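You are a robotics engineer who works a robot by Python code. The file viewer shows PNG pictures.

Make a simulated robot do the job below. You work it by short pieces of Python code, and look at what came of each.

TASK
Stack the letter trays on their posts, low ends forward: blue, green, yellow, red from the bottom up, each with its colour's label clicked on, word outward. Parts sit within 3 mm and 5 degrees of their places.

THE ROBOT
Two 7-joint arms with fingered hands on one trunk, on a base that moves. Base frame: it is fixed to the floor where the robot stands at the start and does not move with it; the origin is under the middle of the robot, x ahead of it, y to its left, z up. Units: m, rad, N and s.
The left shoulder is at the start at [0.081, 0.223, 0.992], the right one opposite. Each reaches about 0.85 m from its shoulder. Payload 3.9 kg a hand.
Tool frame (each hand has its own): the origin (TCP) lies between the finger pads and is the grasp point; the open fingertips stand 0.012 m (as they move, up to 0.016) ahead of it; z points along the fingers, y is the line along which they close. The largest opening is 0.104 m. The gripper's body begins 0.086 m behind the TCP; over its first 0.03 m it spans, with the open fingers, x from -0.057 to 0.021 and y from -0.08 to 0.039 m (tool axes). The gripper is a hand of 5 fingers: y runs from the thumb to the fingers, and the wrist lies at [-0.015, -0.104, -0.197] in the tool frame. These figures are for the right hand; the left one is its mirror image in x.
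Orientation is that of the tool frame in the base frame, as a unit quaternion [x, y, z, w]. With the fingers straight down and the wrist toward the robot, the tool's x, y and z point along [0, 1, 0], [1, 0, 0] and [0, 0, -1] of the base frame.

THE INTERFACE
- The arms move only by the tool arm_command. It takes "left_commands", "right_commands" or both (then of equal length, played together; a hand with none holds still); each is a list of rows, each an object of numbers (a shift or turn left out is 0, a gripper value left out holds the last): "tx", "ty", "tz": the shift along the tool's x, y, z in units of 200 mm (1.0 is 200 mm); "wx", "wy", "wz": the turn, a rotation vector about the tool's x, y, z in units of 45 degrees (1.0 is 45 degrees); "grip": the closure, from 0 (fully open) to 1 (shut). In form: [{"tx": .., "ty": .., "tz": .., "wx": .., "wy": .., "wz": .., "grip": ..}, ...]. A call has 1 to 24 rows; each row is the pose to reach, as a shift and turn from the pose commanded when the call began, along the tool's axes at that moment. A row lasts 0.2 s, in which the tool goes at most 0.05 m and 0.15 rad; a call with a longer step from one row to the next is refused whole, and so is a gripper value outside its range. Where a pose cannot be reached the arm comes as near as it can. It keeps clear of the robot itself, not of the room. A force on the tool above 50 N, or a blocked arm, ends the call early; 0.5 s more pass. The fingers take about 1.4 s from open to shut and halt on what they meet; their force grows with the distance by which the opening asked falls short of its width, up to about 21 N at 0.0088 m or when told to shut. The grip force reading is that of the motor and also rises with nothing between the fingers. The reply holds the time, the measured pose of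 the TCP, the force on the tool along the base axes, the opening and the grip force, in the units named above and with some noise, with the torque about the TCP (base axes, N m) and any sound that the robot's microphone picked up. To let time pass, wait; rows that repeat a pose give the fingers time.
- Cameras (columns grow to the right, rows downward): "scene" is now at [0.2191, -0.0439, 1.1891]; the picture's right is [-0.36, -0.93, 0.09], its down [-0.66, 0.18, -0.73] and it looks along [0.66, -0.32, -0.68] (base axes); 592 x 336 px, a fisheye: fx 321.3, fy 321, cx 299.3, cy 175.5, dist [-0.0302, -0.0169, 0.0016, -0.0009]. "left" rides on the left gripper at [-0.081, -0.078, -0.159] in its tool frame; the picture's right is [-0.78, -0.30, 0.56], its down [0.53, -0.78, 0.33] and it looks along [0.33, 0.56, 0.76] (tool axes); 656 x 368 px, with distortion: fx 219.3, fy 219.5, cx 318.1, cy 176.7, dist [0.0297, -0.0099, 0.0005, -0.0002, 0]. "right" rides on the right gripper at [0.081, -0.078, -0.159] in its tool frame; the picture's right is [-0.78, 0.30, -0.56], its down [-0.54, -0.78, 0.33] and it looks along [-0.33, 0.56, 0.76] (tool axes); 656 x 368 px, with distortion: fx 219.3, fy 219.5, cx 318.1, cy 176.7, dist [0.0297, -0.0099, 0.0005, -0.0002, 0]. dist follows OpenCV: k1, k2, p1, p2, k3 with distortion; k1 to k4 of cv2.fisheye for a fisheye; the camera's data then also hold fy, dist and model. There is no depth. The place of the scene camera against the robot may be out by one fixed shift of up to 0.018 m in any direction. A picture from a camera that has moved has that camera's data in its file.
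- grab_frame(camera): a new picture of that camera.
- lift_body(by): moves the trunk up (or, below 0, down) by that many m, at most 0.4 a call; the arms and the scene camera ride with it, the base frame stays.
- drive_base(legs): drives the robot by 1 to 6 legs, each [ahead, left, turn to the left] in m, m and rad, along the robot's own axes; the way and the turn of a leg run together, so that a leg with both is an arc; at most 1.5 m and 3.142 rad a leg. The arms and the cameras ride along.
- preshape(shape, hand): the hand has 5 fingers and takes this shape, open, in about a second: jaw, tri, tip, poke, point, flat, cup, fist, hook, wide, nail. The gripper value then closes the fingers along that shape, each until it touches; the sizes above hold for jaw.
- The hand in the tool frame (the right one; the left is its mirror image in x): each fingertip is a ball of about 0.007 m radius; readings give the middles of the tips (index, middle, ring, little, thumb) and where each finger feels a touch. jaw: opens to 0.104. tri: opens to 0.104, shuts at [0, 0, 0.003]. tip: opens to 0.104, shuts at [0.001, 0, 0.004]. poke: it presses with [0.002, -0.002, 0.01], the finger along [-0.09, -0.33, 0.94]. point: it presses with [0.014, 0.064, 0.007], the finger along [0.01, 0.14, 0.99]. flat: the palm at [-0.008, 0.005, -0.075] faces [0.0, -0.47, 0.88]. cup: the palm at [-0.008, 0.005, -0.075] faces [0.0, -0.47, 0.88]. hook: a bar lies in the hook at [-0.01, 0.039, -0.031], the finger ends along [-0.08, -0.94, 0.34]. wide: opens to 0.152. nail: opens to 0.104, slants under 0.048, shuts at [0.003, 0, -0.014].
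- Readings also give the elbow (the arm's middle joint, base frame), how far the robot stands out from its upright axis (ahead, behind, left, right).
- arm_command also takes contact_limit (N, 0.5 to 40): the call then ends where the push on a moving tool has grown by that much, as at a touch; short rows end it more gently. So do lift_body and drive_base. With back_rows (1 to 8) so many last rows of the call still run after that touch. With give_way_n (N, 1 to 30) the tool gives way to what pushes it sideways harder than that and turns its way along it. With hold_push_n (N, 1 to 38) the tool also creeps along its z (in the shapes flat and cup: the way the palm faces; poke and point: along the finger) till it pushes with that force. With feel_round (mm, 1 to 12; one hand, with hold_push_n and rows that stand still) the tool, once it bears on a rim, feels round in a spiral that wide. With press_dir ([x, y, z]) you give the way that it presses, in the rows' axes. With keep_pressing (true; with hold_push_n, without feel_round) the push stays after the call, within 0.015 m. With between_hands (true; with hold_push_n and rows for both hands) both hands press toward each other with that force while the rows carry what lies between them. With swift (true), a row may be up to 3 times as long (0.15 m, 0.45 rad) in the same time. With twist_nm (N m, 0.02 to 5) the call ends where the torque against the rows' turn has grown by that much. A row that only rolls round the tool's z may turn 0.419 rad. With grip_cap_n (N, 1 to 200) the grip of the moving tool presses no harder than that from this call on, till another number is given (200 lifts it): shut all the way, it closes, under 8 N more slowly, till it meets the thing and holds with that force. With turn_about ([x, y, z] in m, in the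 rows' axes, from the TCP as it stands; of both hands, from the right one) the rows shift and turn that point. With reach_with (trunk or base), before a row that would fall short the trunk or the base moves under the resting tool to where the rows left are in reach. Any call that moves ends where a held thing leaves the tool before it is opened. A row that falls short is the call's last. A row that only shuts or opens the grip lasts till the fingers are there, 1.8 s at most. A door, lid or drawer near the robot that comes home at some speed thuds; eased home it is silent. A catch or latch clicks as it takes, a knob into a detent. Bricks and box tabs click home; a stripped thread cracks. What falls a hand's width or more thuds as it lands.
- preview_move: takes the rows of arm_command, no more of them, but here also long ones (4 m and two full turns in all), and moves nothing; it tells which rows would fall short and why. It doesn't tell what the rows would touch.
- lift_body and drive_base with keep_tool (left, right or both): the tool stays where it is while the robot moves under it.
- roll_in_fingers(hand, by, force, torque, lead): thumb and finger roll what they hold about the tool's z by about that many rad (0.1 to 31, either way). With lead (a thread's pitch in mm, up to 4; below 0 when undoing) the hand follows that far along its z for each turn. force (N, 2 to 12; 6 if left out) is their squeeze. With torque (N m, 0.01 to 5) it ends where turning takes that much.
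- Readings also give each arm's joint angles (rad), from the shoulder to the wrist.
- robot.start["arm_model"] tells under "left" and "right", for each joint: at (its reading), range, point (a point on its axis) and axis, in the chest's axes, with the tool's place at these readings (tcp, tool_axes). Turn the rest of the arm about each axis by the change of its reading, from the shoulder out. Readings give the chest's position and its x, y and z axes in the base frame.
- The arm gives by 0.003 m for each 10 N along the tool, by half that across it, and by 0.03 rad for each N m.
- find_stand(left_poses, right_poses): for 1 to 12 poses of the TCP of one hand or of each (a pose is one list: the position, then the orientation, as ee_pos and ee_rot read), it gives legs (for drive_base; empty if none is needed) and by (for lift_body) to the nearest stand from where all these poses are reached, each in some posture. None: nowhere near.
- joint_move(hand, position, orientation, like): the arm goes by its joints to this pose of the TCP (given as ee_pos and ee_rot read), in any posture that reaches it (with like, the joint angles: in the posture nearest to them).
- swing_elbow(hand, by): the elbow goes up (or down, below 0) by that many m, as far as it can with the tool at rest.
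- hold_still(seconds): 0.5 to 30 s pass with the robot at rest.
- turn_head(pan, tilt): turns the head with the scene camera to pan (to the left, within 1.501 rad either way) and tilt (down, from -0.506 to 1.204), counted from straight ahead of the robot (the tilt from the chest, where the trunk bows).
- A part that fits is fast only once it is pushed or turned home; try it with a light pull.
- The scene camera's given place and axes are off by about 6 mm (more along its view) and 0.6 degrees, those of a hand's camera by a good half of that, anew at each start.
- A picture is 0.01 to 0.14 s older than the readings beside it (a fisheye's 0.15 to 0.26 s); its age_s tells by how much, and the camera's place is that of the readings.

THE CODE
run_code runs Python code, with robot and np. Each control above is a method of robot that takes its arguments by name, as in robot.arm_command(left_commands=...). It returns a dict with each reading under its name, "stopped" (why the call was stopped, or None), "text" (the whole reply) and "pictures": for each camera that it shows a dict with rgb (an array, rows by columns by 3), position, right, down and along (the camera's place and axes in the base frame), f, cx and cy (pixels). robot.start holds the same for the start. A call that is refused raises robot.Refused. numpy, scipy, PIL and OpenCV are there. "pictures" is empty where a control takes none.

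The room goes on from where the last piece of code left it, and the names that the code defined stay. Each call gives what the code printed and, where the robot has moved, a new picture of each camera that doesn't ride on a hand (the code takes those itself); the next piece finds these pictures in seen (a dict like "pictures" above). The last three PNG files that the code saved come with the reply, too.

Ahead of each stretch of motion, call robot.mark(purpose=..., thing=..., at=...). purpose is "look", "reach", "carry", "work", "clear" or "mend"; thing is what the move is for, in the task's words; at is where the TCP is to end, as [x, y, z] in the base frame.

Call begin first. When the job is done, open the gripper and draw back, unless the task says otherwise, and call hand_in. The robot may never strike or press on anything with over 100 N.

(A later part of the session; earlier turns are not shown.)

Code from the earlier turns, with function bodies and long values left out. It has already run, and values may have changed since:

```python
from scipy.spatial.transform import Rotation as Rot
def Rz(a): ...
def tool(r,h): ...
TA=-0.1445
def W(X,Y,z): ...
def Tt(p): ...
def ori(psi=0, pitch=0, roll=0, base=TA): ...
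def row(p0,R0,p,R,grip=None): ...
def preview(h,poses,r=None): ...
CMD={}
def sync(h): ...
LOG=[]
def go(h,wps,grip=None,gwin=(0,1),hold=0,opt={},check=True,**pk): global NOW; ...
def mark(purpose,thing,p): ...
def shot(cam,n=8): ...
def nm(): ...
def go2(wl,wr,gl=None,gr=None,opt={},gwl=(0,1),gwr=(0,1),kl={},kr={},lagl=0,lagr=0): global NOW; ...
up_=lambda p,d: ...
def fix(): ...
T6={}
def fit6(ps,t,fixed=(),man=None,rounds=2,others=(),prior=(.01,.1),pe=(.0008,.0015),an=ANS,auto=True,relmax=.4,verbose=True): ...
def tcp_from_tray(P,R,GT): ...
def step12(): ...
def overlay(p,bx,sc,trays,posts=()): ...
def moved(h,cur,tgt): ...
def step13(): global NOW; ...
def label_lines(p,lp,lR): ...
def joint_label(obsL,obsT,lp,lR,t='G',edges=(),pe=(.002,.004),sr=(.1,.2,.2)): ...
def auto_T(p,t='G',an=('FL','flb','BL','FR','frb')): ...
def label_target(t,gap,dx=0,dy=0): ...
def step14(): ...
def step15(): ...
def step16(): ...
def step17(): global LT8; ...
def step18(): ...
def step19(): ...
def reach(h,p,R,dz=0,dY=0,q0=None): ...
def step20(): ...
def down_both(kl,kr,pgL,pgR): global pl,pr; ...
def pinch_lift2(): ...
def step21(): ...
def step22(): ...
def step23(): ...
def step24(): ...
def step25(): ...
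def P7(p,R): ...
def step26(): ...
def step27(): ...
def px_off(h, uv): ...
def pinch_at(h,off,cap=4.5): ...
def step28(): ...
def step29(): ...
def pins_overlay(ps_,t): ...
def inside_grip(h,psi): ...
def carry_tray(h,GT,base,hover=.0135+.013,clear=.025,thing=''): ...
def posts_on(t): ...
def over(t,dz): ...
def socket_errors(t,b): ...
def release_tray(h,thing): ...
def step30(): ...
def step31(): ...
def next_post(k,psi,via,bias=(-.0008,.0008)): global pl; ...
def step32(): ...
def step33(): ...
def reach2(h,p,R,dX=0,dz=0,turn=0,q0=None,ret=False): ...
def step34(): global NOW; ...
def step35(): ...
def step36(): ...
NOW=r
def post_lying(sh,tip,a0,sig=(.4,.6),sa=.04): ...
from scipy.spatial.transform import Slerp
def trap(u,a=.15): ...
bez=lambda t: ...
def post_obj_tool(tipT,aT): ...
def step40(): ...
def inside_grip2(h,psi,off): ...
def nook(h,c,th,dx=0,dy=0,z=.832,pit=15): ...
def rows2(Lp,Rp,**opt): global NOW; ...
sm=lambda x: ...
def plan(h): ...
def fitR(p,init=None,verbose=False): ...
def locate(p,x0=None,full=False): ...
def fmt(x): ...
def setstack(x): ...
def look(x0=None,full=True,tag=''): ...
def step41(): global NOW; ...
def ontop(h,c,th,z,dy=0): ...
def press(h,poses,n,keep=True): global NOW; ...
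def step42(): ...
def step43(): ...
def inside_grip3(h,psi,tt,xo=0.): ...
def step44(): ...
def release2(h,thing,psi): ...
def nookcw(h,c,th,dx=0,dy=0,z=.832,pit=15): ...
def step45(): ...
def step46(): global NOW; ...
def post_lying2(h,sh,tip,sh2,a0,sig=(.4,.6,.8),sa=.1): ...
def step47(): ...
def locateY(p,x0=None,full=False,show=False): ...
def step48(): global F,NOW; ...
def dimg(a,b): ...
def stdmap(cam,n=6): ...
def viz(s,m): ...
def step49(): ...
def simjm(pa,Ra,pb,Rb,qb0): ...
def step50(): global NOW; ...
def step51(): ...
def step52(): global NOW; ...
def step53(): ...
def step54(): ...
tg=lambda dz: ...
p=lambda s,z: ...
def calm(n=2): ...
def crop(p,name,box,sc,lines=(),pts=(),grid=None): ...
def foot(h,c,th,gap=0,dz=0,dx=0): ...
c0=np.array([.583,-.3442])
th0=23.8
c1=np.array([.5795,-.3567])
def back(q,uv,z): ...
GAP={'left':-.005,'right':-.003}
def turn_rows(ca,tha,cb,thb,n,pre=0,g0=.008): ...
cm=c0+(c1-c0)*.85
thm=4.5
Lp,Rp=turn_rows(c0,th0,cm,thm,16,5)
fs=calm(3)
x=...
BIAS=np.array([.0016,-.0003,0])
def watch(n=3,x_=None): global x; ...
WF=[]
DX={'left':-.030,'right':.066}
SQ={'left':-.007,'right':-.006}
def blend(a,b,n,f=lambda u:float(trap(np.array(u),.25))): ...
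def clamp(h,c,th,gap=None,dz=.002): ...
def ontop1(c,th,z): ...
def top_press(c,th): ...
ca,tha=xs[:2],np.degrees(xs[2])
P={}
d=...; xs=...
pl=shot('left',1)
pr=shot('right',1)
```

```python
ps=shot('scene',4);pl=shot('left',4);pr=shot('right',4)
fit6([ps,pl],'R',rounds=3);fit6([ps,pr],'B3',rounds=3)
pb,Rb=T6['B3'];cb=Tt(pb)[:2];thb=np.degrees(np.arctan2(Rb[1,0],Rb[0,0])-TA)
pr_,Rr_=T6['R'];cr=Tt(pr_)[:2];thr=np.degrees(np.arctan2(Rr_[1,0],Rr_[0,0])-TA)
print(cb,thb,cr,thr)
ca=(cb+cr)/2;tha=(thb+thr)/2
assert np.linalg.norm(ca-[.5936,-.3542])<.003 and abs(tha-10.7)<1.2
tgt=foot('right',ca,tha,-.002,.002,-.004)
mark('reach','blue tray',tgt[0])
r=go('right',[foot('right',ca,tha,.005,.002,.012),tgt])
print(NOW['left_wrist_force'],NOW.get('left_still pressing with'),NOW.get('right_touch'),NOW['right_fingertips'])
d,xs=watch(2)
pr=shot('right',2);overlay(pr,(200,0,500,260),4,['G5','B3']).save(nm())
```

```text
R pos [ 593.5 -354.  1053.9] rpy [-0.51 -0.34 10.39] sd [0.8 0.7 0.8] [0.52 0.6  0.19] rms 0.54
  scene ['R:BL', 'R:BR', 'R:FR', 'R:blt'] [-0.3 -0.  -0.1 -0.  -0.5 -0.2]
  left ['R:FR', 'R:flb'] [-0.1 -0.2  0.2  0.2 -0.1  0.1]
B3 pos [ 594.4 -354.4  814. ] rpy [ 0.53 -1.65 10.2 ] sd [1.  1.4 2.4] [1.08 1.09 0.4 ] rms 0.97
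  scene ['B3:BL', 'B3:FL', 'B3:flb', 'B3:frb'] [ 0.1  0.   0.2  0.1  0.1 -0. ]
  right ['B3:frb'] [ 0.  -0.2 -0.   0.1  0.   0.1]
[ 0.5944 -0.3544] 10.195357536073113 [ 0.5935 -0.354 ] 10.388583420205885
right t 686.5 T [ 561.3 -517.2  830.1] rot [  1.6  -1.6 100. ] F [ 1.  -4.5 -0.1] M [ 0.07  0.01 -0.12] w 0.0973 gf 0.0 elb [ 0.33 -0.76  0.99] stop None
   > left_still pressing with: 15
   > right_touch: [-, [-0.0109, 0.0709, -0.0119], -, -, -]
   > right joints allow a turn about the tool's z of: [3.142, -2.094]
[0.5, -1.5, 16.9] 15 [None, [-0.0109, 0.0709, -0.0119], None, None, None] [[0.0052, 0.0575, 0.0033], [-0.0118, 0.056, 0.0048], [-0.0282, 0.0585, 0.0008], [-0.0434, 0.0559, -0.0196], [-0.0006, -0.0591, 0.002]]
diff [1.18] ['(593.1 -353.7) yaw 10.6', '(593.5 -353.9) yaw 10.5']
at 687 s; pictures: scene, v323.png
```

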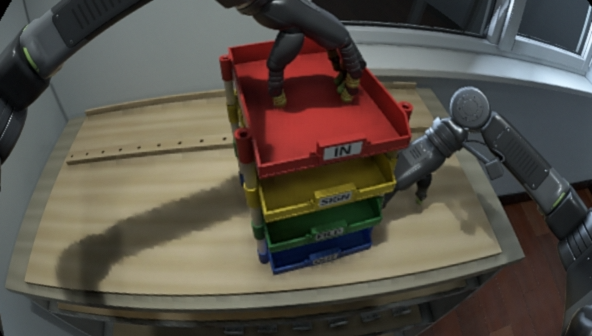

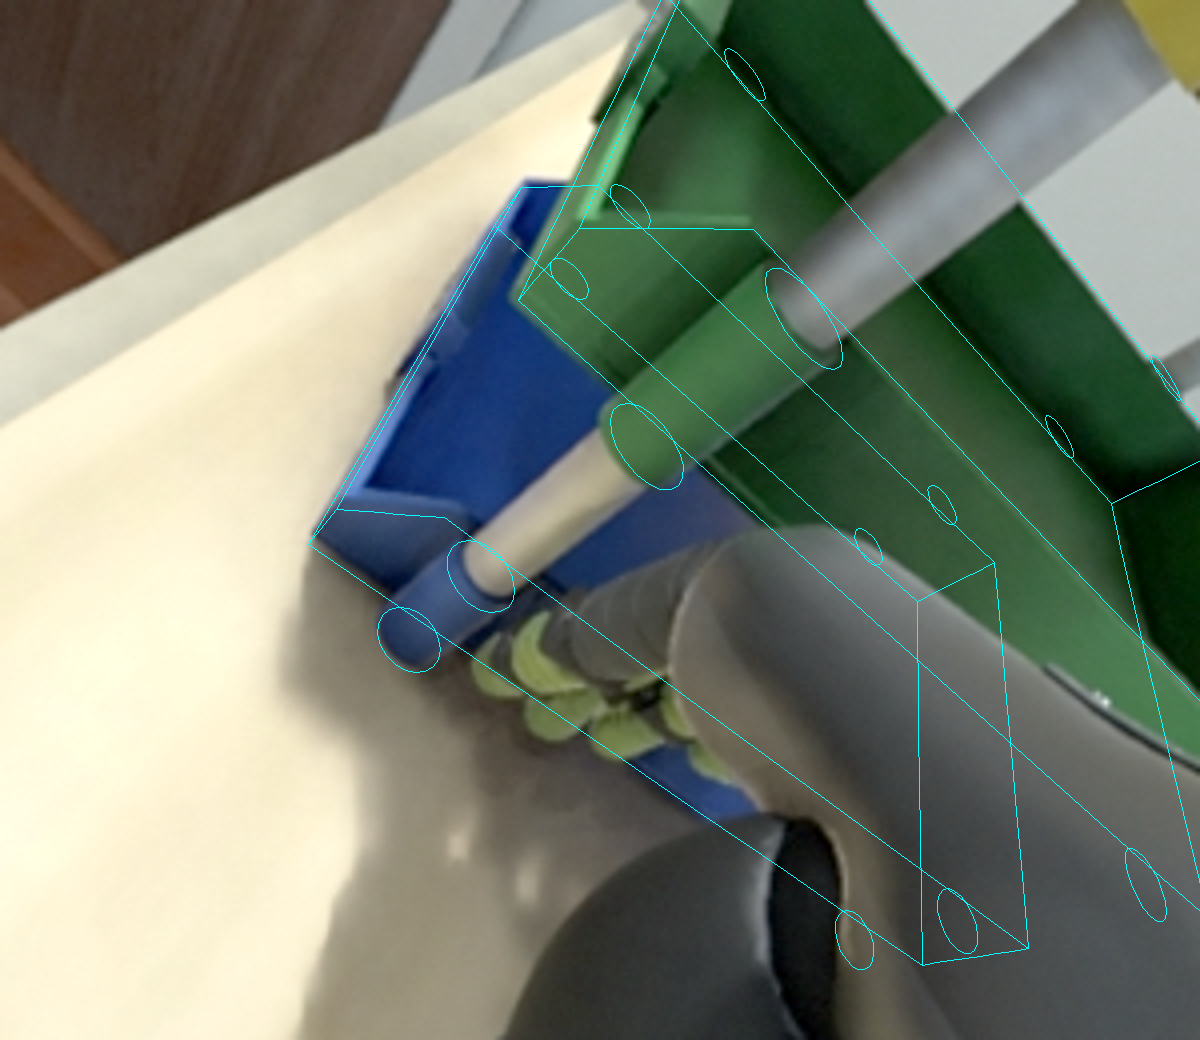

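```python
pl0=tool(NOW,'left')[0].copy();Rl0=ori(-83.9,0);CMD['left']=(pl0,Rl0)
def rigid(P,ca,tha,cb,thb):
    D=Rz(np.radians(thb-tha));a_=W(ca[0],ca[1],0);b_=W(cb[0],cb[1],0);return b_+D@(P[0]-a_),D@P[1]
nk=lambda c,th,dx=-.010:foot('right',c,th,-.001,.003,dx)
mark('work','blue tray',nk(c1,0)[0])
r=rows2([(pl0,Rl0)]*3,blend(CMD['right'],nk(ca,tha),3))
fz=NOW['left_wrist_force'][2];print(fz,NOW['right_fingertips'])
if fz>10:
    Lp=[];Rp=[]
    for i in range(12):
        u=.75*float(trap(np.array((i+1)/12),.25));c_=ca+(c1-ca)*u;t_=tha*(1-u)
        Lp.append(rigid((pl0,Rl0),ca,tha,c_,t_));Rp.append(nk(c_,t_))
    r=rows2(Lp,Rp);print(c_,t_,NOW['right_fingertips'],NOW['left_fingertips'])
d,xs=watch(3)
if d>2 or NOW['left_wrist_force'][2]<8:
    sync('left');press('left',[CMD['left']]*6,16);d,xs=watch(3)
setstack(xs)
pr=shot('right',2);overlay(pr,(200,0,500,260),4,['G5','B3']).save(nm())
```

```text
left t 688.4 T [ 576.9 -360.  1066.8] rot [ -0.   -0.6 -84.1] F [-0.4 -1.  15.7] M [0.08 0.   0.01] w 0.0665 gf 0.4 elb [0.47 0.02 1.18] stop None
   > right_touch: [-, [-0.0105, 0.0717, -0.0122], -, -, -]
   > left joints allow a turn about the tool's z of: [1.396, -2.793]
   > right joints allow a turn about the tool's z of: [3.142, -2.094]
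right t 688.4 T [ 556.2 -519.6  832.7] rot [ 1.9 -1.4 99.8] F [ 2.  -6.2  0.4] M [ 0.1   0.06 -0.18] w 0.0977 gf 0.0 elb [ 0.32 -0.77  0.99] stop None
   > right_touch: [-, [-0.0105, 0.0717, -0.0122], -, -, -]
   > left joints allow a turn about the tool's z of: [1.396, -2.793]
   > right joints allow a turn about the tool's z of: [3.142, -2.094]
15.7 [[0.0052, 0.0575, 0.0033], [-0.0113, 0.0586, 0.0041], [-0.0282, 0.0585, 0.0008], [-0.0434, 0.0559, -0.0196], [-0.0006, -0.0591, 0.002]]
left t 691.4 T [ 565.3 -359.6 1066.7] rot [ -0.1  -0.7 -91.6] F [-0.3 -2.7 14.6] M [ 0.15 -0.04  0.02] w 0.0664 gf 0.1 elb [0.47 0.02 1.17] stop None
   > right_touch: [[0.008, 0.0633, 0.0012], -, -, -, -]
   > left joints allow a turn about the tool's z of: [1.396, -2.967]
   > right joints allow a turn about the tool's z of: [3.142, -2.094]
right t 691.4 T [ 525.7 -513.3  832.3] rot [ 1.4 -1.9 92.2] F [ 3.7 -3.1 -0.2] M [ 0.03  0.01 -0.21] w 0.0964 gf 0.0 elb [ 0.29 -0.79  1.  ] stop None
   > right_touch: [[0.008, 0.0633, 0.0012], -, -, -, -]
   > left joints allow a turn about the tool's z of: [1.396, -2.967]
   > right joints allow a turn about the tool's z of: [3.142, -2.094]
[ 0.5831 -0.3561] 2.5729926195348747 [[0.0048, 0.058, 0.0025], [-0.0113, 0.0586, 0.0041], [-0.0282, 0.0585, 0.0008], [-0.0434, 0.0559, -0.0196], [-0.0006, -0.0591, 0.002]] [[-0.0058, 0.0412, 0.0042], [0.0111, 0.0421, 0.0042], [0.0277, 0.0416, -0.0002], [0.043, 0.0439, -0.0125], [-0.0006, -0.0416, 0.0029]]
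diff [1.28 0.98] ['(583.8 -346.8) yaw 5.7', '(584.0 -346.7) yaw 5.8']
at 692 s; pictures: scene, v324.png
```

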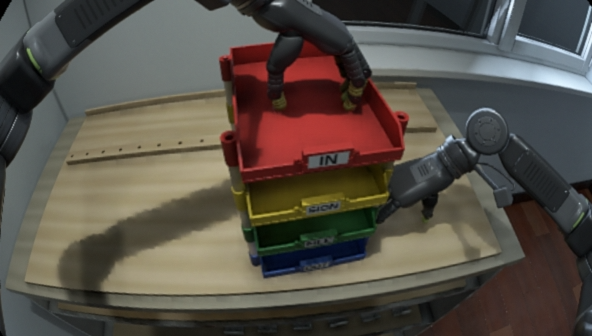

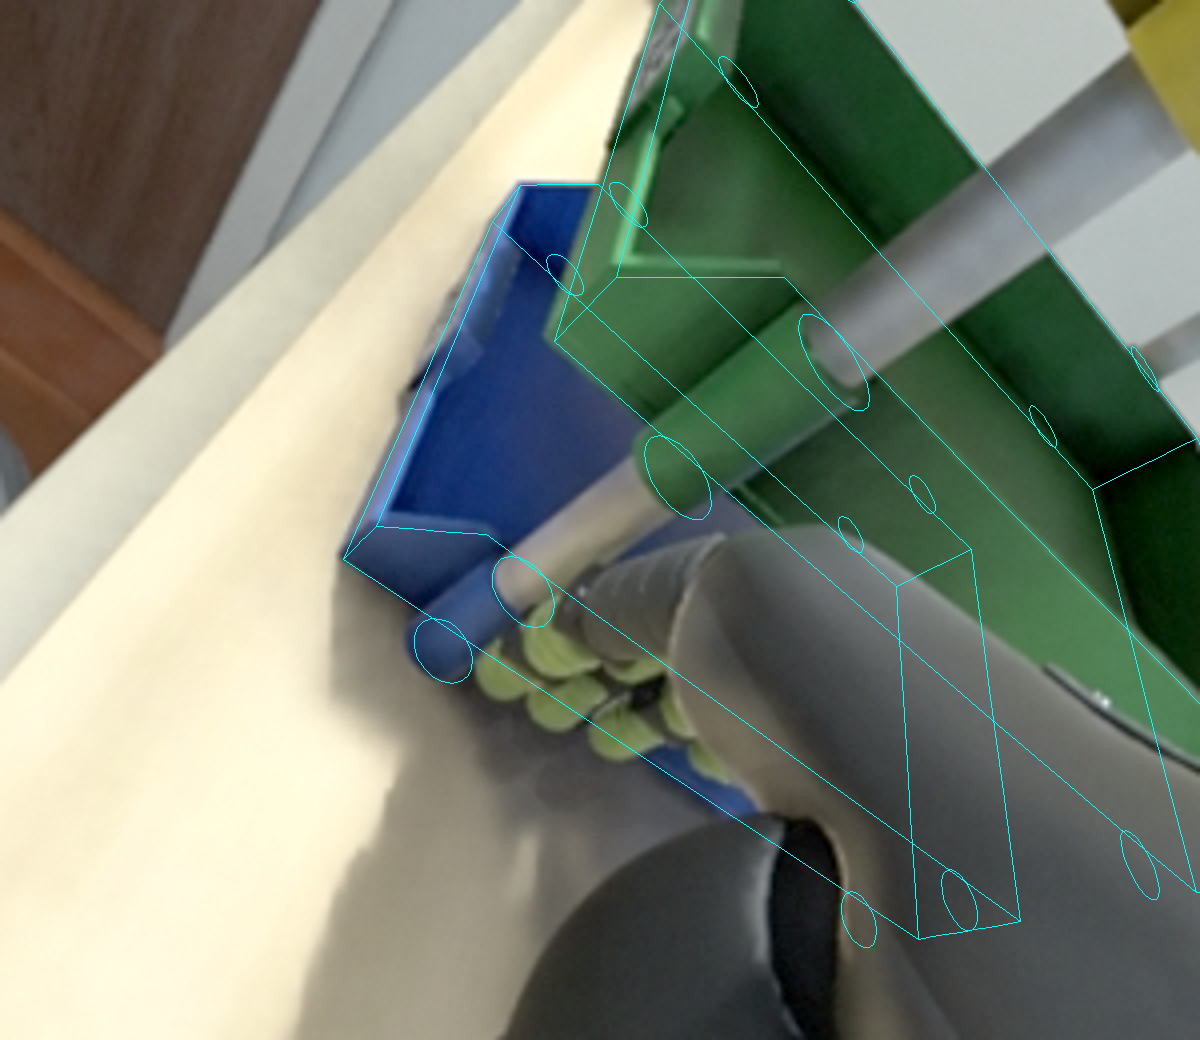

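```python
for r_ in LOG[-5:]:
    print(r_['clock'],r_['left_wrist_force'],r_['left_wrist_torque'],r_.get('left_touch'),r_['left_fingertips'],r_['left_width'])
ps=shot('scene',4);pl=shot('left',4);pr=shot('right',4)
fit6([ps,pl],'R',rounds=3);fit6([ps,pr],'B3',rounds=3)
overlay(pl,(60,0,560,368),2.5,['R']).save(nm())
overlay(ps,(180,10,440,300),4,['R','B3']).save(nm())
```

```text
679.2 [-0.6, 0.1, 0.2] [-0.03, -0.02, 0.03] None [[-0.0058, 0.0412, 0.0042], [0.0112, 0.041, 0.0032], [0.0277, 0.0416, -0.0002], [0.043, 0.0439, -0.0125], [0.0001, -0.0418, 0.0035]] 0.0683
680.9 [0.0, -0.8, 15.4] [0.11, -0.08, 0.01] [[-0.0102, 0.0443, 0.0116], [0.01, 0.0408, 0.0117], None, None, [-0.0021, -0.0481, 0.0107]] [[-0.0058, 0.0412, 0.0042], [0.0109, 0.0409, 0.0043], [0.0277, 0.0416, -0.0002], [0.043, 0.0439, -0.0125], [0.0004, -0.043, 0.0027]] 0.068
686.5 [0.5, -1.5, 16.9] [0.13, 0.03, 0.01] None [[-0.0058, 0.0412, 0.0042], [0.0111, 0.0421, 0.0042], [0.0277, 0.0416, -0.0002], [0.043, 0.0439, -0.0125], [-0.0006, -0.0416, 0.0029]] 0.0664
688.4 [-0.5, -0.9, 15.7] [0.08, -0.01, 0.01] None [[-0.0058, 0.0412, 0.0042], [0.0111, 0.0421, 0.0042], [0.0277, 0.0416, -0.0002], [0.043, 0.0439, -0.0125], [-0.0006, -0.0416, 0.0029]] 0.0665
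691.4 [-0.7, -2.6, 14.6] [0.14, -0.06, 0.02] None [[-0.0058, 0.0412, 0.0042], [0.0111, 0.0421, 0.0042], [0.0277, 0.0416, -0.0002], [0.043, 0.0439, -0.0125], [-0.0006, -0.0416, 0.0029]] 0.0664
R pos [ 583.1 -346.7 1053.9] rpy [-0.12  0.12  5.27] sd [0.7 0.7 0.8] [0.24 0.21 0.15] rms 0.38
  scene ['R:BL', 'R:FL', 'R:FR', 'R:blt', 'R:brt', 'R:frb'] [-0.2  0.1  0.2  0.   0.1  0.4]
  left ['R:FR', 'R:flb'] [-0.1 -0.3 -0.1 -0.1 -0.1 -0.6]
B3 pos [ 582.5 -347.6  814.9] rpy [0.05 0.23 5.12] sd [1.  1.5 1.9] [0.55 0.68 0.33] rms 1.69
  scene ['B3:BL', 'B3:FL', 'B3:flb'] [-0.3 -0.3 -0.1  0.7 -0.3  0.7]
  right ['B3:BL', 'B3:flb', 'B3:frb'] [-0.4  0.2  0.   0.  -0.9 -0.5]
at 696 s; pictures: v325.png, v326.png
```

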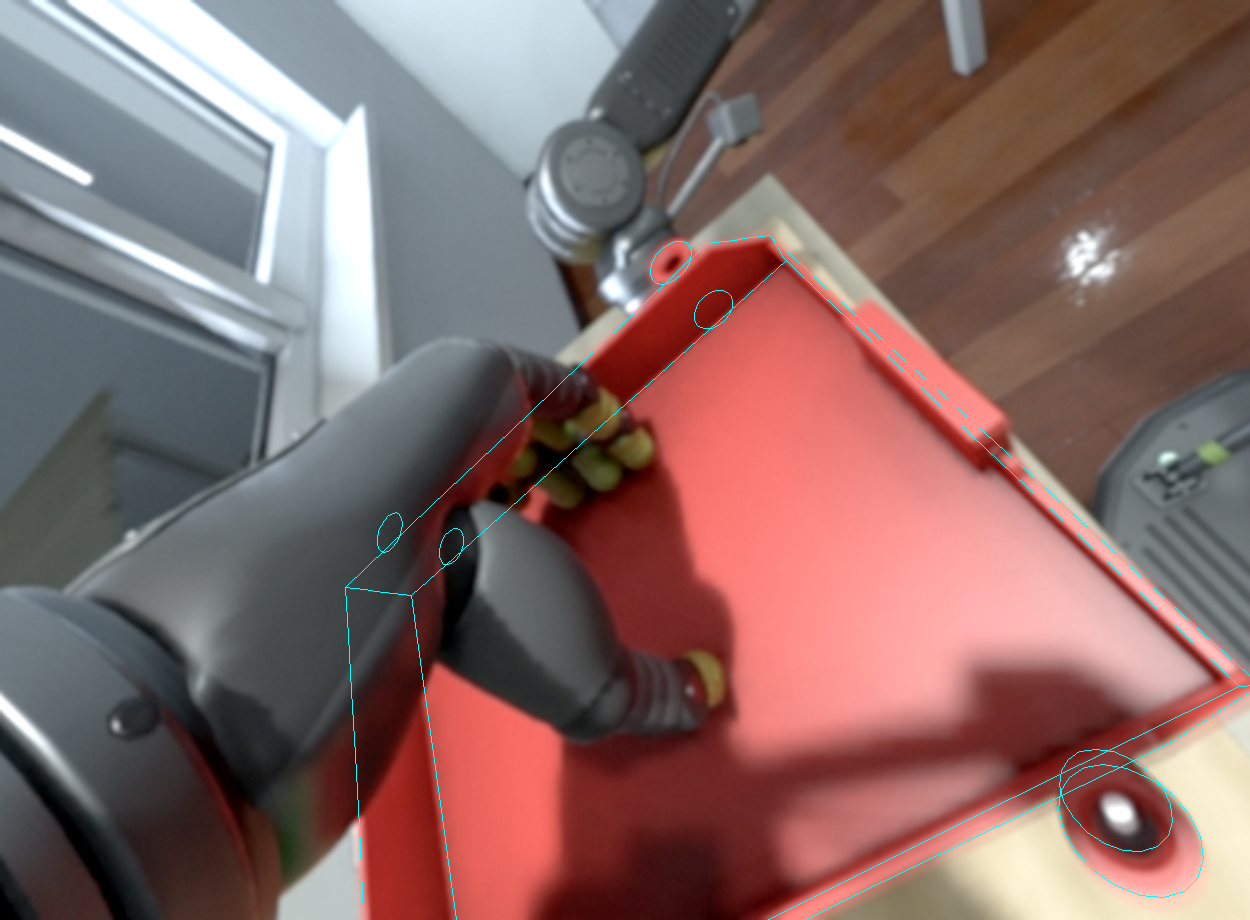

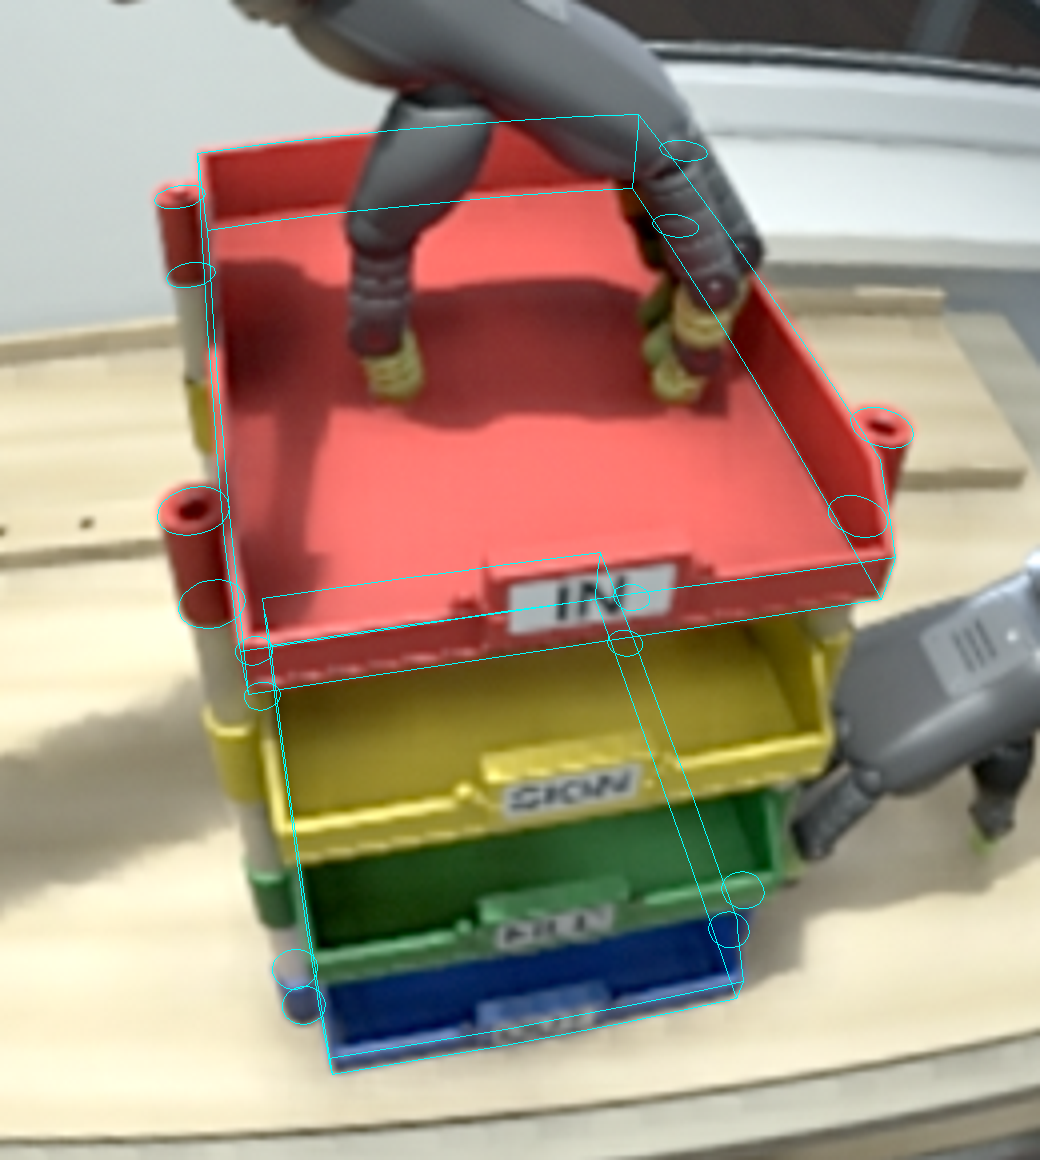

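```python
ca=np.array([.583,-.347]);tha=5.2;cb=np.array([.5788,-.3440]);thb=3.1
Pl=CMD['left'];Pr=CMD['right']
PrT=(Pr[0]+W(-.0075,.0075,0),Pr[1]);PlT=rigid(Pl,ca,tha,cb,thb)
mark('mend','blue tray',PrT[0])
r=rows2(blend(Pl,PlT,6),blend(Pr,PrT,6))
d,xs=watch(3)
if d>2: print('SHAKING')
```

```text
left t 697.6 T [ 561.4 -356.4 1066.8] rot [  0.1  -0.6 -93.5] F [-0.4  0.7 19.3] M [-0.19  0.11  0.  ] w 0.0661 gf 0.0 elb [0.47 0.02 1.17] stop None
   > right_touch: [[0.0082, 0.0594, 0.0091], -, -, -, -]
   > left joints allow a turn about the tool's z of: [1.396, -3.142]
   > right joints allow a turn about the tool's z of: [3.142, -2.094]
right t 697.6 T [ 517.3 -507.9  832.2] rot [ 1.1 -1.6 92.7] F [ 1.2 -6.5  0.9] M [ 0.04 -0.01 -0.03] w 0.0977 gf 0.0 elb [ 0.29 -0.79  1.  ] stop None
   > right_touch: [[0.0082, 0.0594, 0.0091], -, -, -, -]
   > left joints allow a turn about the tool's z of: [1.396, -3.142]
   > right joints allow a turn about the tool's z of: [3.142, -2.094]
diff [2.32 1.45] ['(582.1 -341.8) yaw 4.0', '(581.8 -341.5) yaw 3.8']
at 698 s; pictures: scene
```

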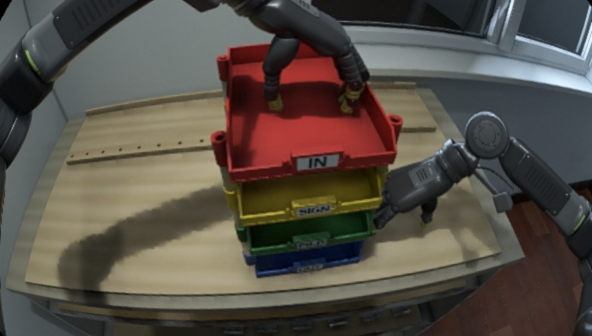

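```python
d,xs=watch(2);ca=xs[:2].copy();tha=np.degrees(xs[2])
def sockpush(c,th,gap=0,dz=.002): return foot('left',c,th,.010+gap,dz,.047)
def rtop(c,th,z): return W(c[0],c[1],z),ori(90+th,0)
Pl=CMD['left'];Pr=CMD['right']
PrB=foot('right',ca,tha,.012,.004,-.002)
wr=[foot('right',ca,tha,.03,.05,.03),foot('right',ca,tha,.035,.24,.055),foot('right',ca,tha,-.01,.298,.055),rtop(ca,tha,1.124),rtop(ca,tha,1.074)]
pv=preview('right',[PrB]+wr)['text'];print(pv[:300])
assert pv.startswith('every row')
mark('clear','blue tray',PrB[0])
Lp=[Pl]*2+[(up_(Pl[0],z),Pl[1]) for z in(.001,.0022,.0035,.005,.007,.009)]
Rp=blend(Pr,PrB,4)+[PrB]*4
r=rows2(Lp,Rp)
d,xs=watch(3)
if d>2.2:
    sync('left');press('left',[CMD['left']]*7,15);d,xs=watch(3);print('PRESSED AGAIN')
else:
    ca=xs[:2].copy();tha=np.degrees(xs[2]);pc,Rc=CMD['left']
    wl=[(W(*Tt(pc)[:2],1.124),Rc),foot('left',ca,tha,-.01,.31),foot('left',ca,tha,.04,.25,.02),foot('left',ca,tha,.036,.04,.047),sockpush(ca,tha,.008)]
    mark('mend','blue tray',wl[-1][0])
    r=go2(wl,wr,gl=0,gr=.35,gwl=(.5,.9),gwr=(.15,.7))
    d,xs=watch(2)
    press('right',[CMD['right']]*7,15)
    d,xs=watch(3);print(NOW['right_fingertips'],NOW['left_fingertips'])
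setstack(xs)
pl=shot('left',2);pr=shot('right',2)
overlay(pl,(100,0,500,300),3,['G5','B3']).save(nm());overlay(pr,(100,0,656,368),2,['R']).save(nm())
```

```text
diff [0.8] ['(582.2 -339.9) yaw 3.1', '(582.2 -339.9) yaw 3.1']
right hand would fall short: row 5 (row 5: the arm would meet the other arm; short by 0.003 m and 0.0 rad; another posture of the arm reaches the last pose; with reach_with the robot looks for a place from which the rows are in reach)
right fingertips at the last pose, as now bent (base frame): [[0.
Traceback (most recent call last):
  File "code307", line 9, in <module>
    assert pv.startswith('every row')
           ~~~~~~~~~~~~~^^^^^^^^^^^^^
AssertionError
at 698 s; pictures: scene
```

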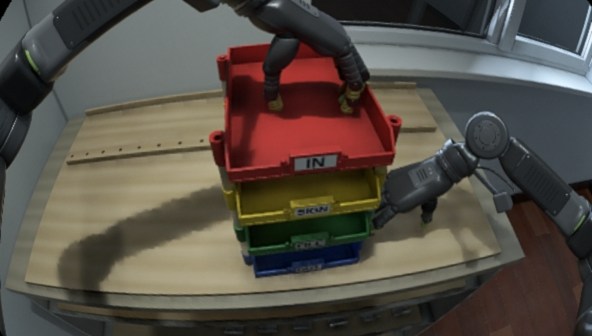

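```python
def left_way(ca,tha):
    pc,Rc=CMD['left'];return [(W(*Tt(pc)[:2],1.124),Rc),foot('left',ca,tha,-.01,.31),foot('left',ca,tha,.04,.25,.02),foot('left',ca,tha,.036,.04,.047),sockpush(ca,tha,.008)]
wl=left_way(ca,tha)
pv=robot.preview_move(left_commands=[row(*tool(NOW,'left'),*a_) for a_ in wl],right_commands=[row(*tool(NOW,'right'),*a_) for a_ in wr])['text'];print(pv[:200])
assert pv.startswith('every row')
mark('clear','blue tray',PrB[0])
Lp=[Pl]*2+[(up_(Pl[0],z),Pl[1]) for z in(.001,.0022,.0035,.005,.007,.009)]
Rp=blend(Pr,PrB,4)+[PrB]*4
r=rows2(Lp,Rp)
d,xs=watch(3)
if d>2.2:
    sync('left');press('left',[CMD['left']]*7,15);d,xs=watch(3);print('PRESSED AGAIN')
else:
    ca=xs[:2].copy();tha=np.degrees(xs[2]);wl=left_way(ca,tha)
    mark('mend','blue tray',wl[-1][0])
    r=go2(wl,wr,gl=0,gr=.35,gwl=(.5,.9),gwr=(.15,.7))
    d,xs=watch(2)
    if r['stopped'] is None: press('right',[CMD['right']]*7,15)
    d,xs=watch(3);print(NOW['right_fingertips'],NOW['left_fingertips'])
setstack(xs)
pl=shot('left',2);pr=shot('right',2)
overlay(pl,(100,0,500,300),3,['G5','B3']).save(nm());overlay(pr,(100,0,656,368),2,['R']).save(nm())
```

```text
every row is in reach
left fingertips at the last pose, as now bent (base frame): [[0.599, -0.267, 0.807], [0.616, -0.269, 0.808], [0.632, -0.272, 0.811], [0.648, -0.275, 0.824], [0.613, -0.185, 0.809
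left t 700.5 T [ 560.3 -355.1 1068.8] rot [  0.2  -0.2 -93.8] F [0.6 0.3 1.3] M [-0.05  0.03 -0.01] w 0.0667 gf 0.0 elb [0.47 0.02 1.17] stop None
   > left_touch: [-, [0.0092, 0.0416, 0.0127], -, -, -]
   > left joints allow a turn about the tool's z of: [1.396, -2.967]
   > right joints allow a turn about the tool's z of: [3.142, -2.269]
right t 700.5 T [ 533.3 -509.1  833.2] rot [ 1.4 -1.5 93.1] F [-0.1 -0.  -0.9] M [ 0.01  0.03 -0.04] w 0.0989 gf 0.1 elb [ 0.3  -0.78  1.  ] stop None
   > left_touch: [-, [0.0092, 0.0416, 0.0127], -, -, -]
   > left joints allow a turn about the tool's z of: [1.396, -2.967]
   > right joints allow a turn about the tool's z of: [3.142, -2.269]
diff [0.8 0.8] ['(582.0 -340.1) yaw 3.1', '(582.0 -340.0) yaw 3.2']
left t 705.1 T [ 637.4 -137.9  811.8] rot [ -0.1  -0.5 -87.1] F [ 0.7 -0.1  0.2] M [-0.01  0.03 -0.03] w 0.1513 gf 0.1 elb [0.4  0.15 1.03] stop None
   > left joints allow a turn about the tool's z of: [2.269, -3.491]
   > right joints allow a turn about the tool's z of: [4.014, -1.745]
right t 705.1 T [ 581.4 -338.8 1072.8] rot [ 0.1 -0.1 93.2] F [-0.3  1.1 -0.8] M [0.01 0.01 0.02] w 0.068 gf 0.1 elb [ 0.45 -0.65  1.11] stop None
   > left joints allow a turn about the tool's z of: [2.269, -3.491]
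   > right joints allow a turn about the tool's z of: [4.014, -1.745]
diff [0.8] ['(582.2 -340.0) yaw 3.0', '(582.2 -340.0) yaw 3.0']
right t 706.6 T [ 581.8 -337.7 1066.1] rot [ 0.  -0.5 93.1] F [ 1.3  0.5 14.8] M [-0.06 -0.04 -0.08] w 0.0672 gf 0.0 elb [ 0.45 -0.66  1.1 ] stop None
   > left_mean force: [0.02, -0.06, 0.16]
   > right_mean force: [0.73, 0.0, 12.11]
   > right_still pressing with: 15
   > right_touch: [[0.0101, 0.0442, 0.0118], [-0.008, 0.0398, 0.0123], -, -, [0.0041, -0.0466, 0.0107]]
   > right joints allow a turn about the tool's z of: [4.014, -2.094]
diff [0.8 0.8] ['(582.0 -340.1) yaw 2.8', '(582.0 -340.1) yaw 2.8']
[[0.0057, 0.0403, 0.0044], [-0.011, 0.0396, 0.0048], [-0.0284, 0.0414, 0.0001], [-0.0417, 0.0434, -0.0127], [0.0001, -0.0417, 0.0034]] [[-0.0053, 0.0824, -0.0139], [0.0108, 0.0826, -0.0134], [0.0281, 0.083, -0.017], [0.046, 0.0769, -0.0367], [-0.0008, -0.0824, -0.0153]]
at 707 s; pictures: scene, v327.png, v328.png
```

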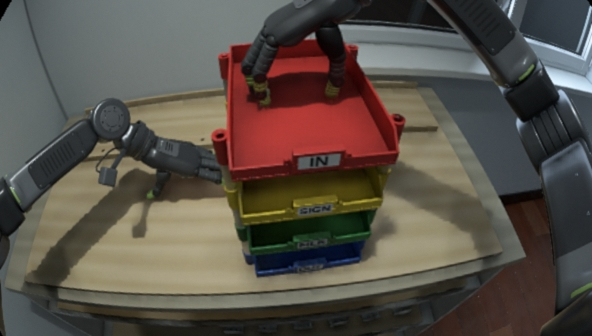

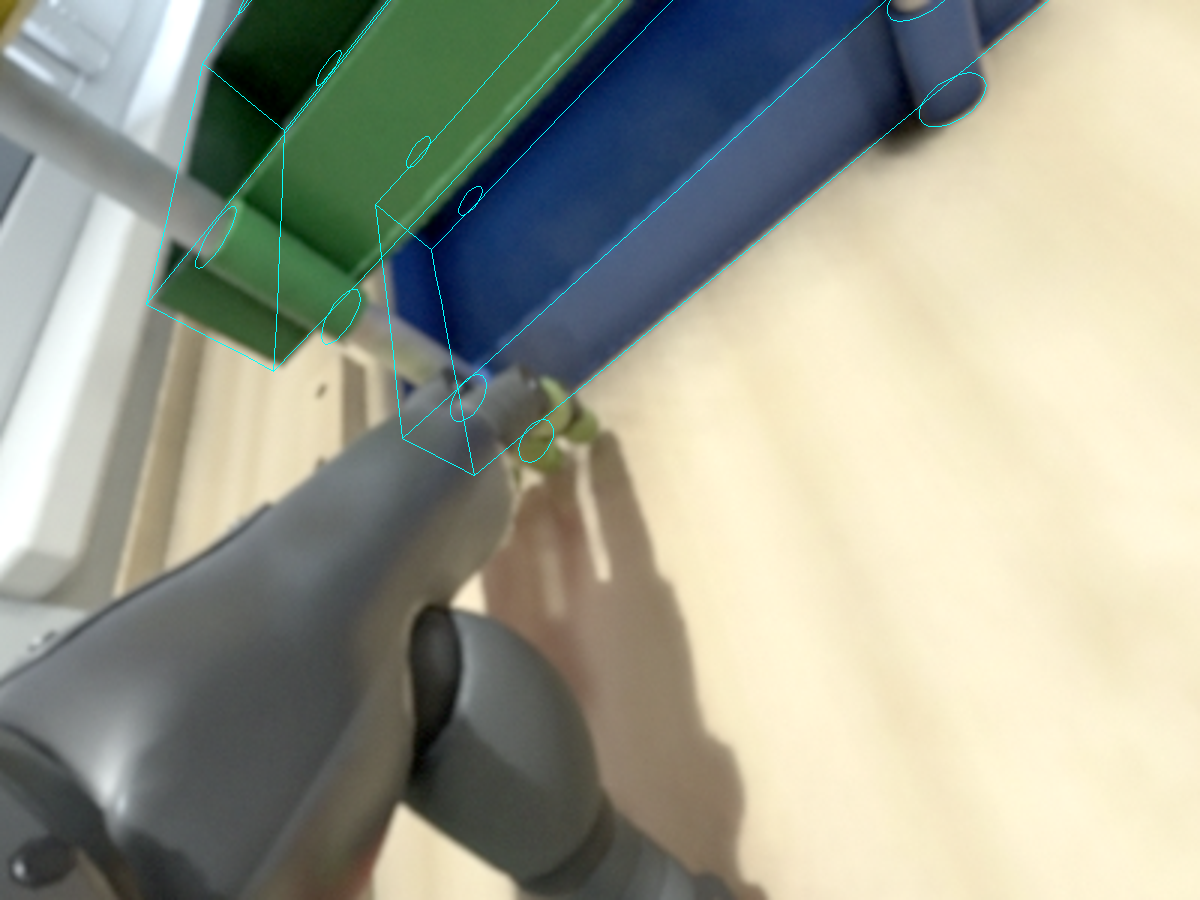

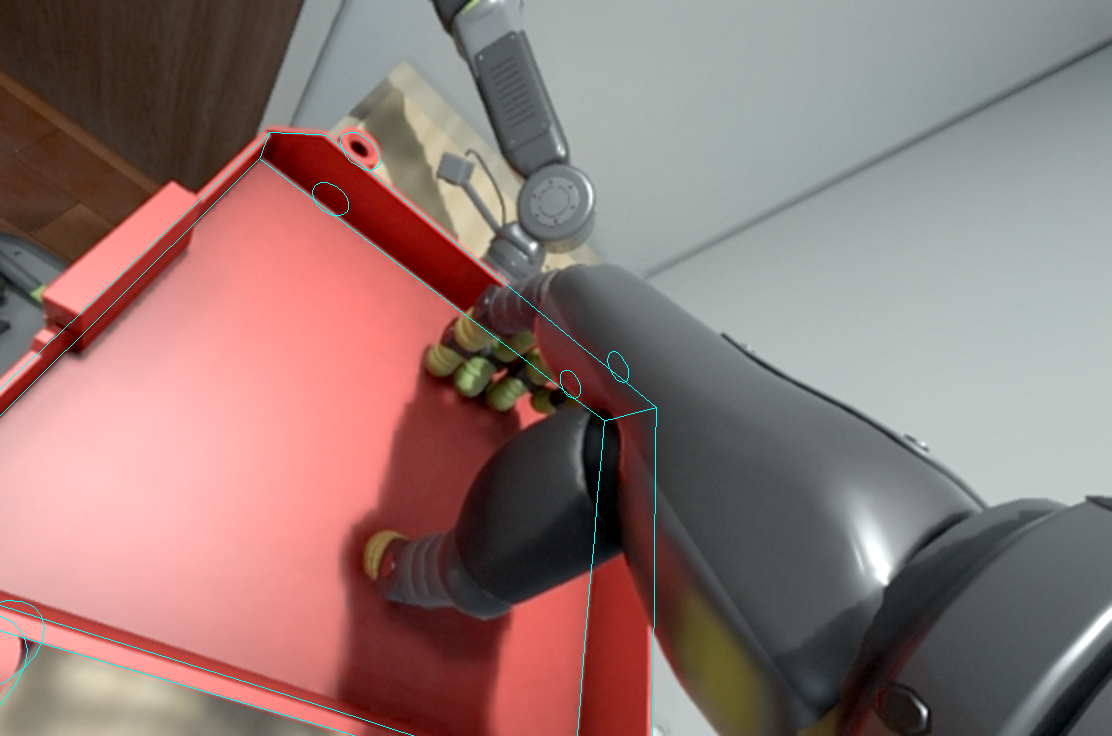

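```python
ca=np.array([.582,-.3401]);tha=2.9
CMD['left']=(tool(NOW,'left')[0].copy()+[0,0,.002],ori(-87,0))
Pr=(tool(NOW,'right')[0].copy(),ori(93.1,0));CMD['right']=Pr
Lp=blend(CMD['left'],sockpush(ca,tha,0),4);Rp=[Pr]*4
for i in range(11):
    u=float(trap(np.array((i+1)/11),.25));c_=ca+(c1-ca)*u;t_=tha*(1-u)
    Lp.append(sockpush(c_,t_,0));Rp.append(rigid(Pr,ca,tha,c_,t_))
mark('mend','blue tray',Lp[-1][0])
r=rows2(Lp,Rp);print(NOW['left_fingertips'])
d,xs=watch(4)
setstack(xs)
pl=shot('left',2);overlay(pl,(100,0,500,300),3,['G5','B3']).save(nm())
```

```text
left t 710.1 T [ 644.9 -165.2  817.7] rot [ -0.1  -0.5 -89.4] F [1.4 7.2 0.6] M [-0.16  0.02  0.27] w 0.1514 gf 0.1 elb [0.41 0.12 1.03] stop None
   > left_touch: [-, [0.0152, 0.09, -0.0293], [0.0251, 0.0882, -0.0191], -, -]
   > left joints allow a turn about the tool's z of: [2.094, -3.665]
   > right joints allow a turn about the tool's z of: [3.84, -2.094]
right t 710.1 T [ 579.7 -354.2 1066.9] rot [-0.3 -0.6 90.5] F [ 0.9  0.9 12.9] M [-0.14  0.04 -0.01] w 0.0644 gf 0.3 elb [ 0.45 -0.67  1.1 ] stop None
   > left_touch: [-, [0.0152, 0.09, -0.0293], [0.0251, 0.0882, -0.0191], -, -]
   > left joints allow a turn about the tool's z of: [2.094, -3.665]
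   > right joints allow a turn about the tool's z of: [3.84, -2.094]
[[-0.0053, 0.0824, -0.0139], [0.0108, 0.0826, -0.0134], [0.0286, 0.0815, -0.016], [0.046, 0.0769, -0.0367], [-0.0008, -0.0824, -0.0153]]
diff [0.79 0.8  0.8 ] ['(581.9 -352.5) yaw -0.2', '(582.0 -352.5) yaw -0.2']
at 710 s; pictures: scene, v329.png
```

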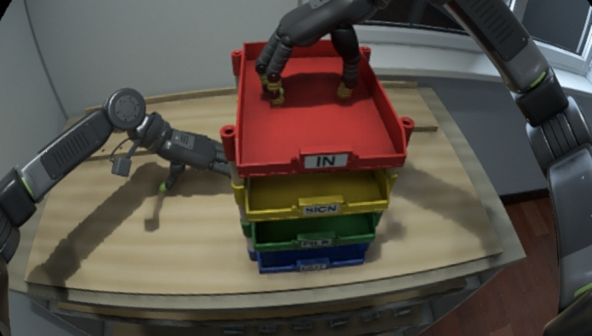

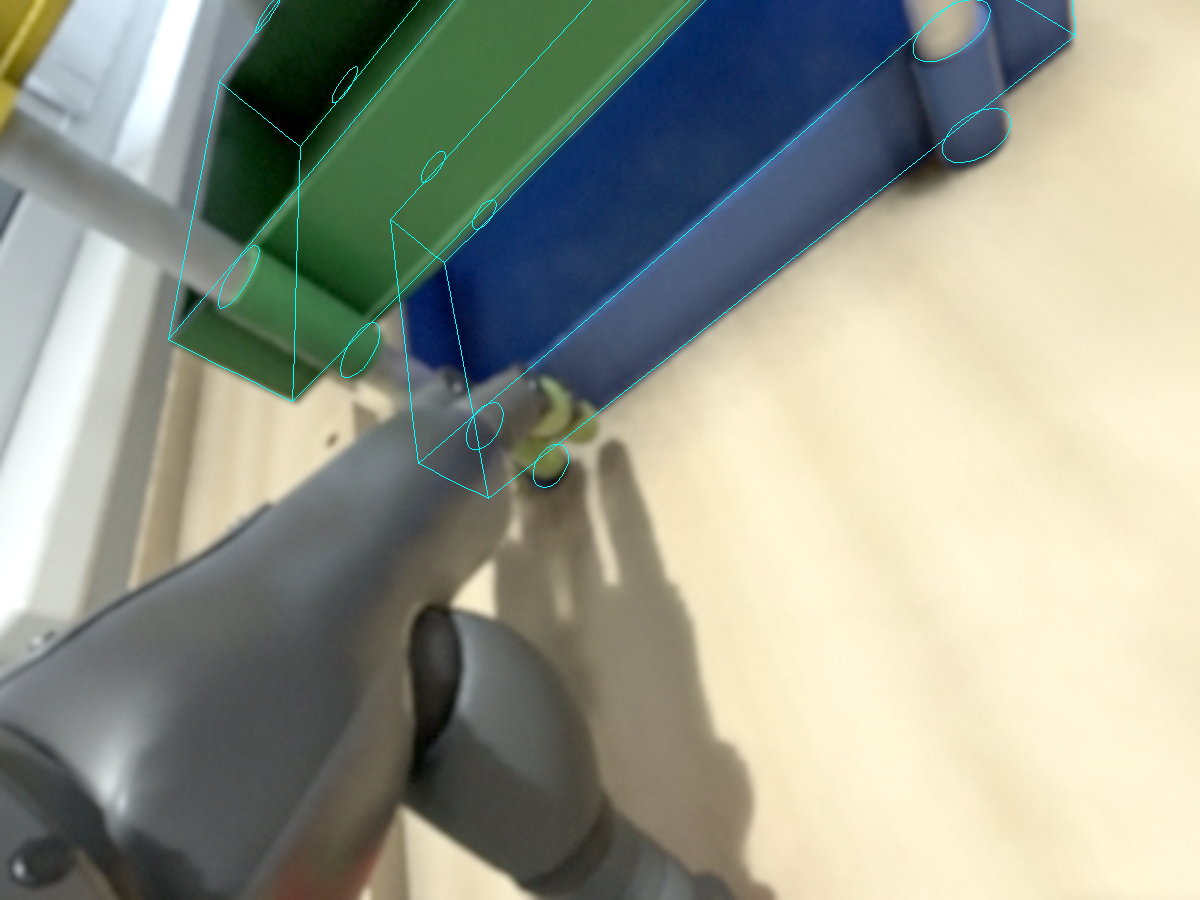

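```python
ps=shot('scene',4);pl=shot('left',4);pr=shot('right',4)
fit6([ps,pr],'R',rounds=3);fit6([ps,pl],'B3',rounds=3)
cb=(Tt(T6['B3'][0])[:2]+Tt(T6['R'][0])[:2])/2;e=c1-cb;print('error',e*1000)
assert np.linalg.norm(e)<.008
dl=W(e[0]*.8,e[1]*1.12,0);dr=W(e[0],e[1],0)
Pl=CMD['left'];Pr=CMD['right']
mark('mend','blue tray',Pl[0]+dl)
r=rows2(blend(Pl,(Pl[0]+dl,Pl[1]),5),blend(Pr,(Pr[0]+dr,Pr[1]),5))
d,xs=watch(4);setstack(xs)
ps=shot('scene',4);pl=shot('left',4);pr=shot('right',4)
fit6([ps,pr],'R',rounds=3);fit6([ps,pl],'B3',rounds=3)
```

```text
R pos [ 580.5 -352.3 1053.9] rpy [ 0.05  0.26 -0.38] sd [0.7 0.8 0.8] [0.23 0.16 0.17] rms 0.37
  scene ['R:BL', 'R:BR', 'R:FL', 'R:FR', 'R:blt', 'R:frb'] [ 0.1  0.   0.1 -0.2  0.1  0.1]
  right ['R:FL', 'R:flb'] [ 0.1 -0.1 -0.1  0.1  0.1 -0.1]
B3 pos [ 583.3 -351.4  823.4] rpy [-1.06 -5.01  0.17] sd [1.  1.1 1.4] [0.64 0.53 0.31] rms 1.42
  scene ['B3:BR', 'B3:FL', 'B3:blt', 'B3:flb'] [ 0.2  0.1 -0.  -0.2  0.4 -0.4]
  left ['B3:FL', 'B3:flb'] [-0.   0.2 -0.1 -0.1  0.2  0.2]
error [-2.4353 -4.8808]
left t 711.6 T [ 644.  -171.   817.2] rot [  0.1  -0.4 -89.2] F [2.4 5.1 1.5] M [-0.2  -0.01  0.33] w 0.1512 gf 0.1 elb [0.42 0.12 1.03] stop None
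   > left_touch: [-, -, [0.025, 0.0898, -0.0187], -, -]
   > right_touch: [[0.0089, 0.0438, 0.0107], [-0.0104, 0.04, 0.0113], -, -, [0.0031, -0.0462, 0.0107]]
   > left joints allow a turn about the tool's z of: [2.094, -3.665]
   > right joints allow a turn about the tool's z of: [3.84, -2.094]
right t 711.6 T [ 576.2 -358.3 1066.2] rot [ 0.1 -0.1 90.5] F [-0.2 -0.3 10.1] M [ 0.01 -0.03  0.02] w 0.0654 gf 0.2 elb [ 0.44 -0.67  1.1 ] stop None
   > left_touch: [-, -, [0.025, 0.0898, -0.0187], -, -]
   > right_touch: [[0.0089, 0.0438, 0.0107], [-0.0104, 0.04, 0.0113], -, -, [0.0031, -0.0462, 0.0107]]
   > left joints allow a turn about the tool's z of: [2.094, -3.665]
   > right joints allow a turn about the tool's z of: [3.84, -2.094]
diff [1.04 1.03 0.93] ['(580.8 -358.7) yaw -1.8', '(580.7 -358.9) yaw -2.0']
R pos [ 579.3 -359.1 1053.5] rpy [ 0.    0.13 -1.98] sd [0.8 1.  0.9] [0.21 0.16 0.16] rms 0.45
  scene ['R:BL', 'R:BR', 'R:FL', 'R:FR', 'R:blt', 'R:frb'] [ 0.6  0.2  0.5 -0.5  0.7  0. ]
  right ['R:FL', 'R:flb'] [ 0.4 -0.7 -0.1  0.4  0.3  0. ]
B3 pos [ 581.2 -357.4  819.5] rpy [ 0.57 -3.49 -1.72] sd [1.6 1.5 7.8] [1.84 3.86 0.77] rms 0.99
  scene ['B3:FL', 'B3:flb', 'B3:frb'] [ 0.1 -0.1  0.1  0.1  0.1 -0. ]
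  left ['B3:flb'] [ 0.1  0.  -0.   0.   0.1  0.1]
at 714 s; pictures: scene
```

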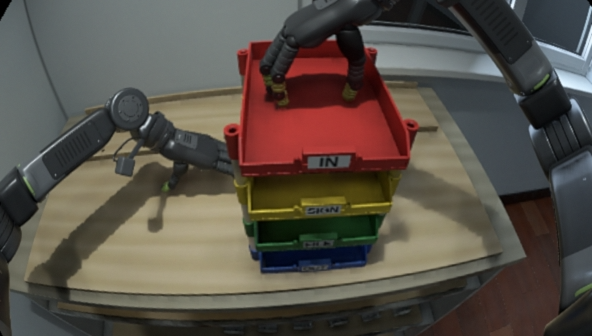

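```python
Pl=CMD['left'];Pr=CMD['right']
PlB=(Pl[0]+W(-.002,.022,.006),Pl[1])
mark('clear','blue tray',PlB[0])
Lp=blend(Pl,PlB,5)+[PlB]*5
Rp=[Pr]*3+[(up_(Pr[0],z),Pr[1]) for z in(.001,.0022,.0035,.005,.0075,.011,.014)]
r=rows2(Lp,Rp)
d,xs=watch(4)
if d>2.2:
    sync('right');press('right',[CMD['right']]*8,15);d,xs=watch(3);print('PRESSED AGAIN')
setstack(xs)
ps=shot('scene',4);pl=shot('left',4);pr=shot('right',4)
fit6([ps,pr],'R',rounds=3)
overlay(pl,(60,0,560,300),2.5,['G5','B3']).save(nm())
overlay(ps,(200,20,440,300),4,['R','B3']).save(nm())
```

```text
left t 716.4 T [ 641.6 -151.6  823.9] rot [  0.2  -0.2 -90.1] F [-0.4 -0.4  0.2] M [ 0.01 -0.01  0.02] w 0.1512 gf 0.0 elb [0.41 0.13 1.04] stop None
   > left joints allow a turn about the tool's z of: [2.094, -3.665]
   > right joints allow a turn about the tool's z of: [3.84, -2.094]
right t 716.4 T [ 577.2 -360.4 1074. ] rot [-0.   0.2 90.5] F [-0.6 -0.4 -0.1] M [-0.02  0.01 -0.01] w 0.0666 gf 0.0 elb [ 0.45 -0.67  1.11] stop None
   > left joints allow a turn about the tool's z of: [2.094, -3.665]
   > right joints allow a turn about the tool's z of: [3.84, -2.094]
diff [0.81 0.8  0.8 ] ['(580.7 -358.9) yaw -1.9', '(580.5 -359.0) yaw -1.8']
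R pos [ 579. -359. 1054.] rpy [-0.05  0.22 -2.15] sd [0.8 0.9 0.9] [0.22 0.16 0.19] rms 0.40
  scene ['R:BL', 'R:BR', 'R:FL', 'R:FR', 'R:blt', 'R:frb'] [ 0.3  0.2  0.2 -0.4  0.4  0. ]
  right ['R:FL', 'R:flb'] [ 0.3 -0.3 -0.   0.1  0.3 -0. ]
at 716 s; pictures: scene, v330.png, v331.png
```

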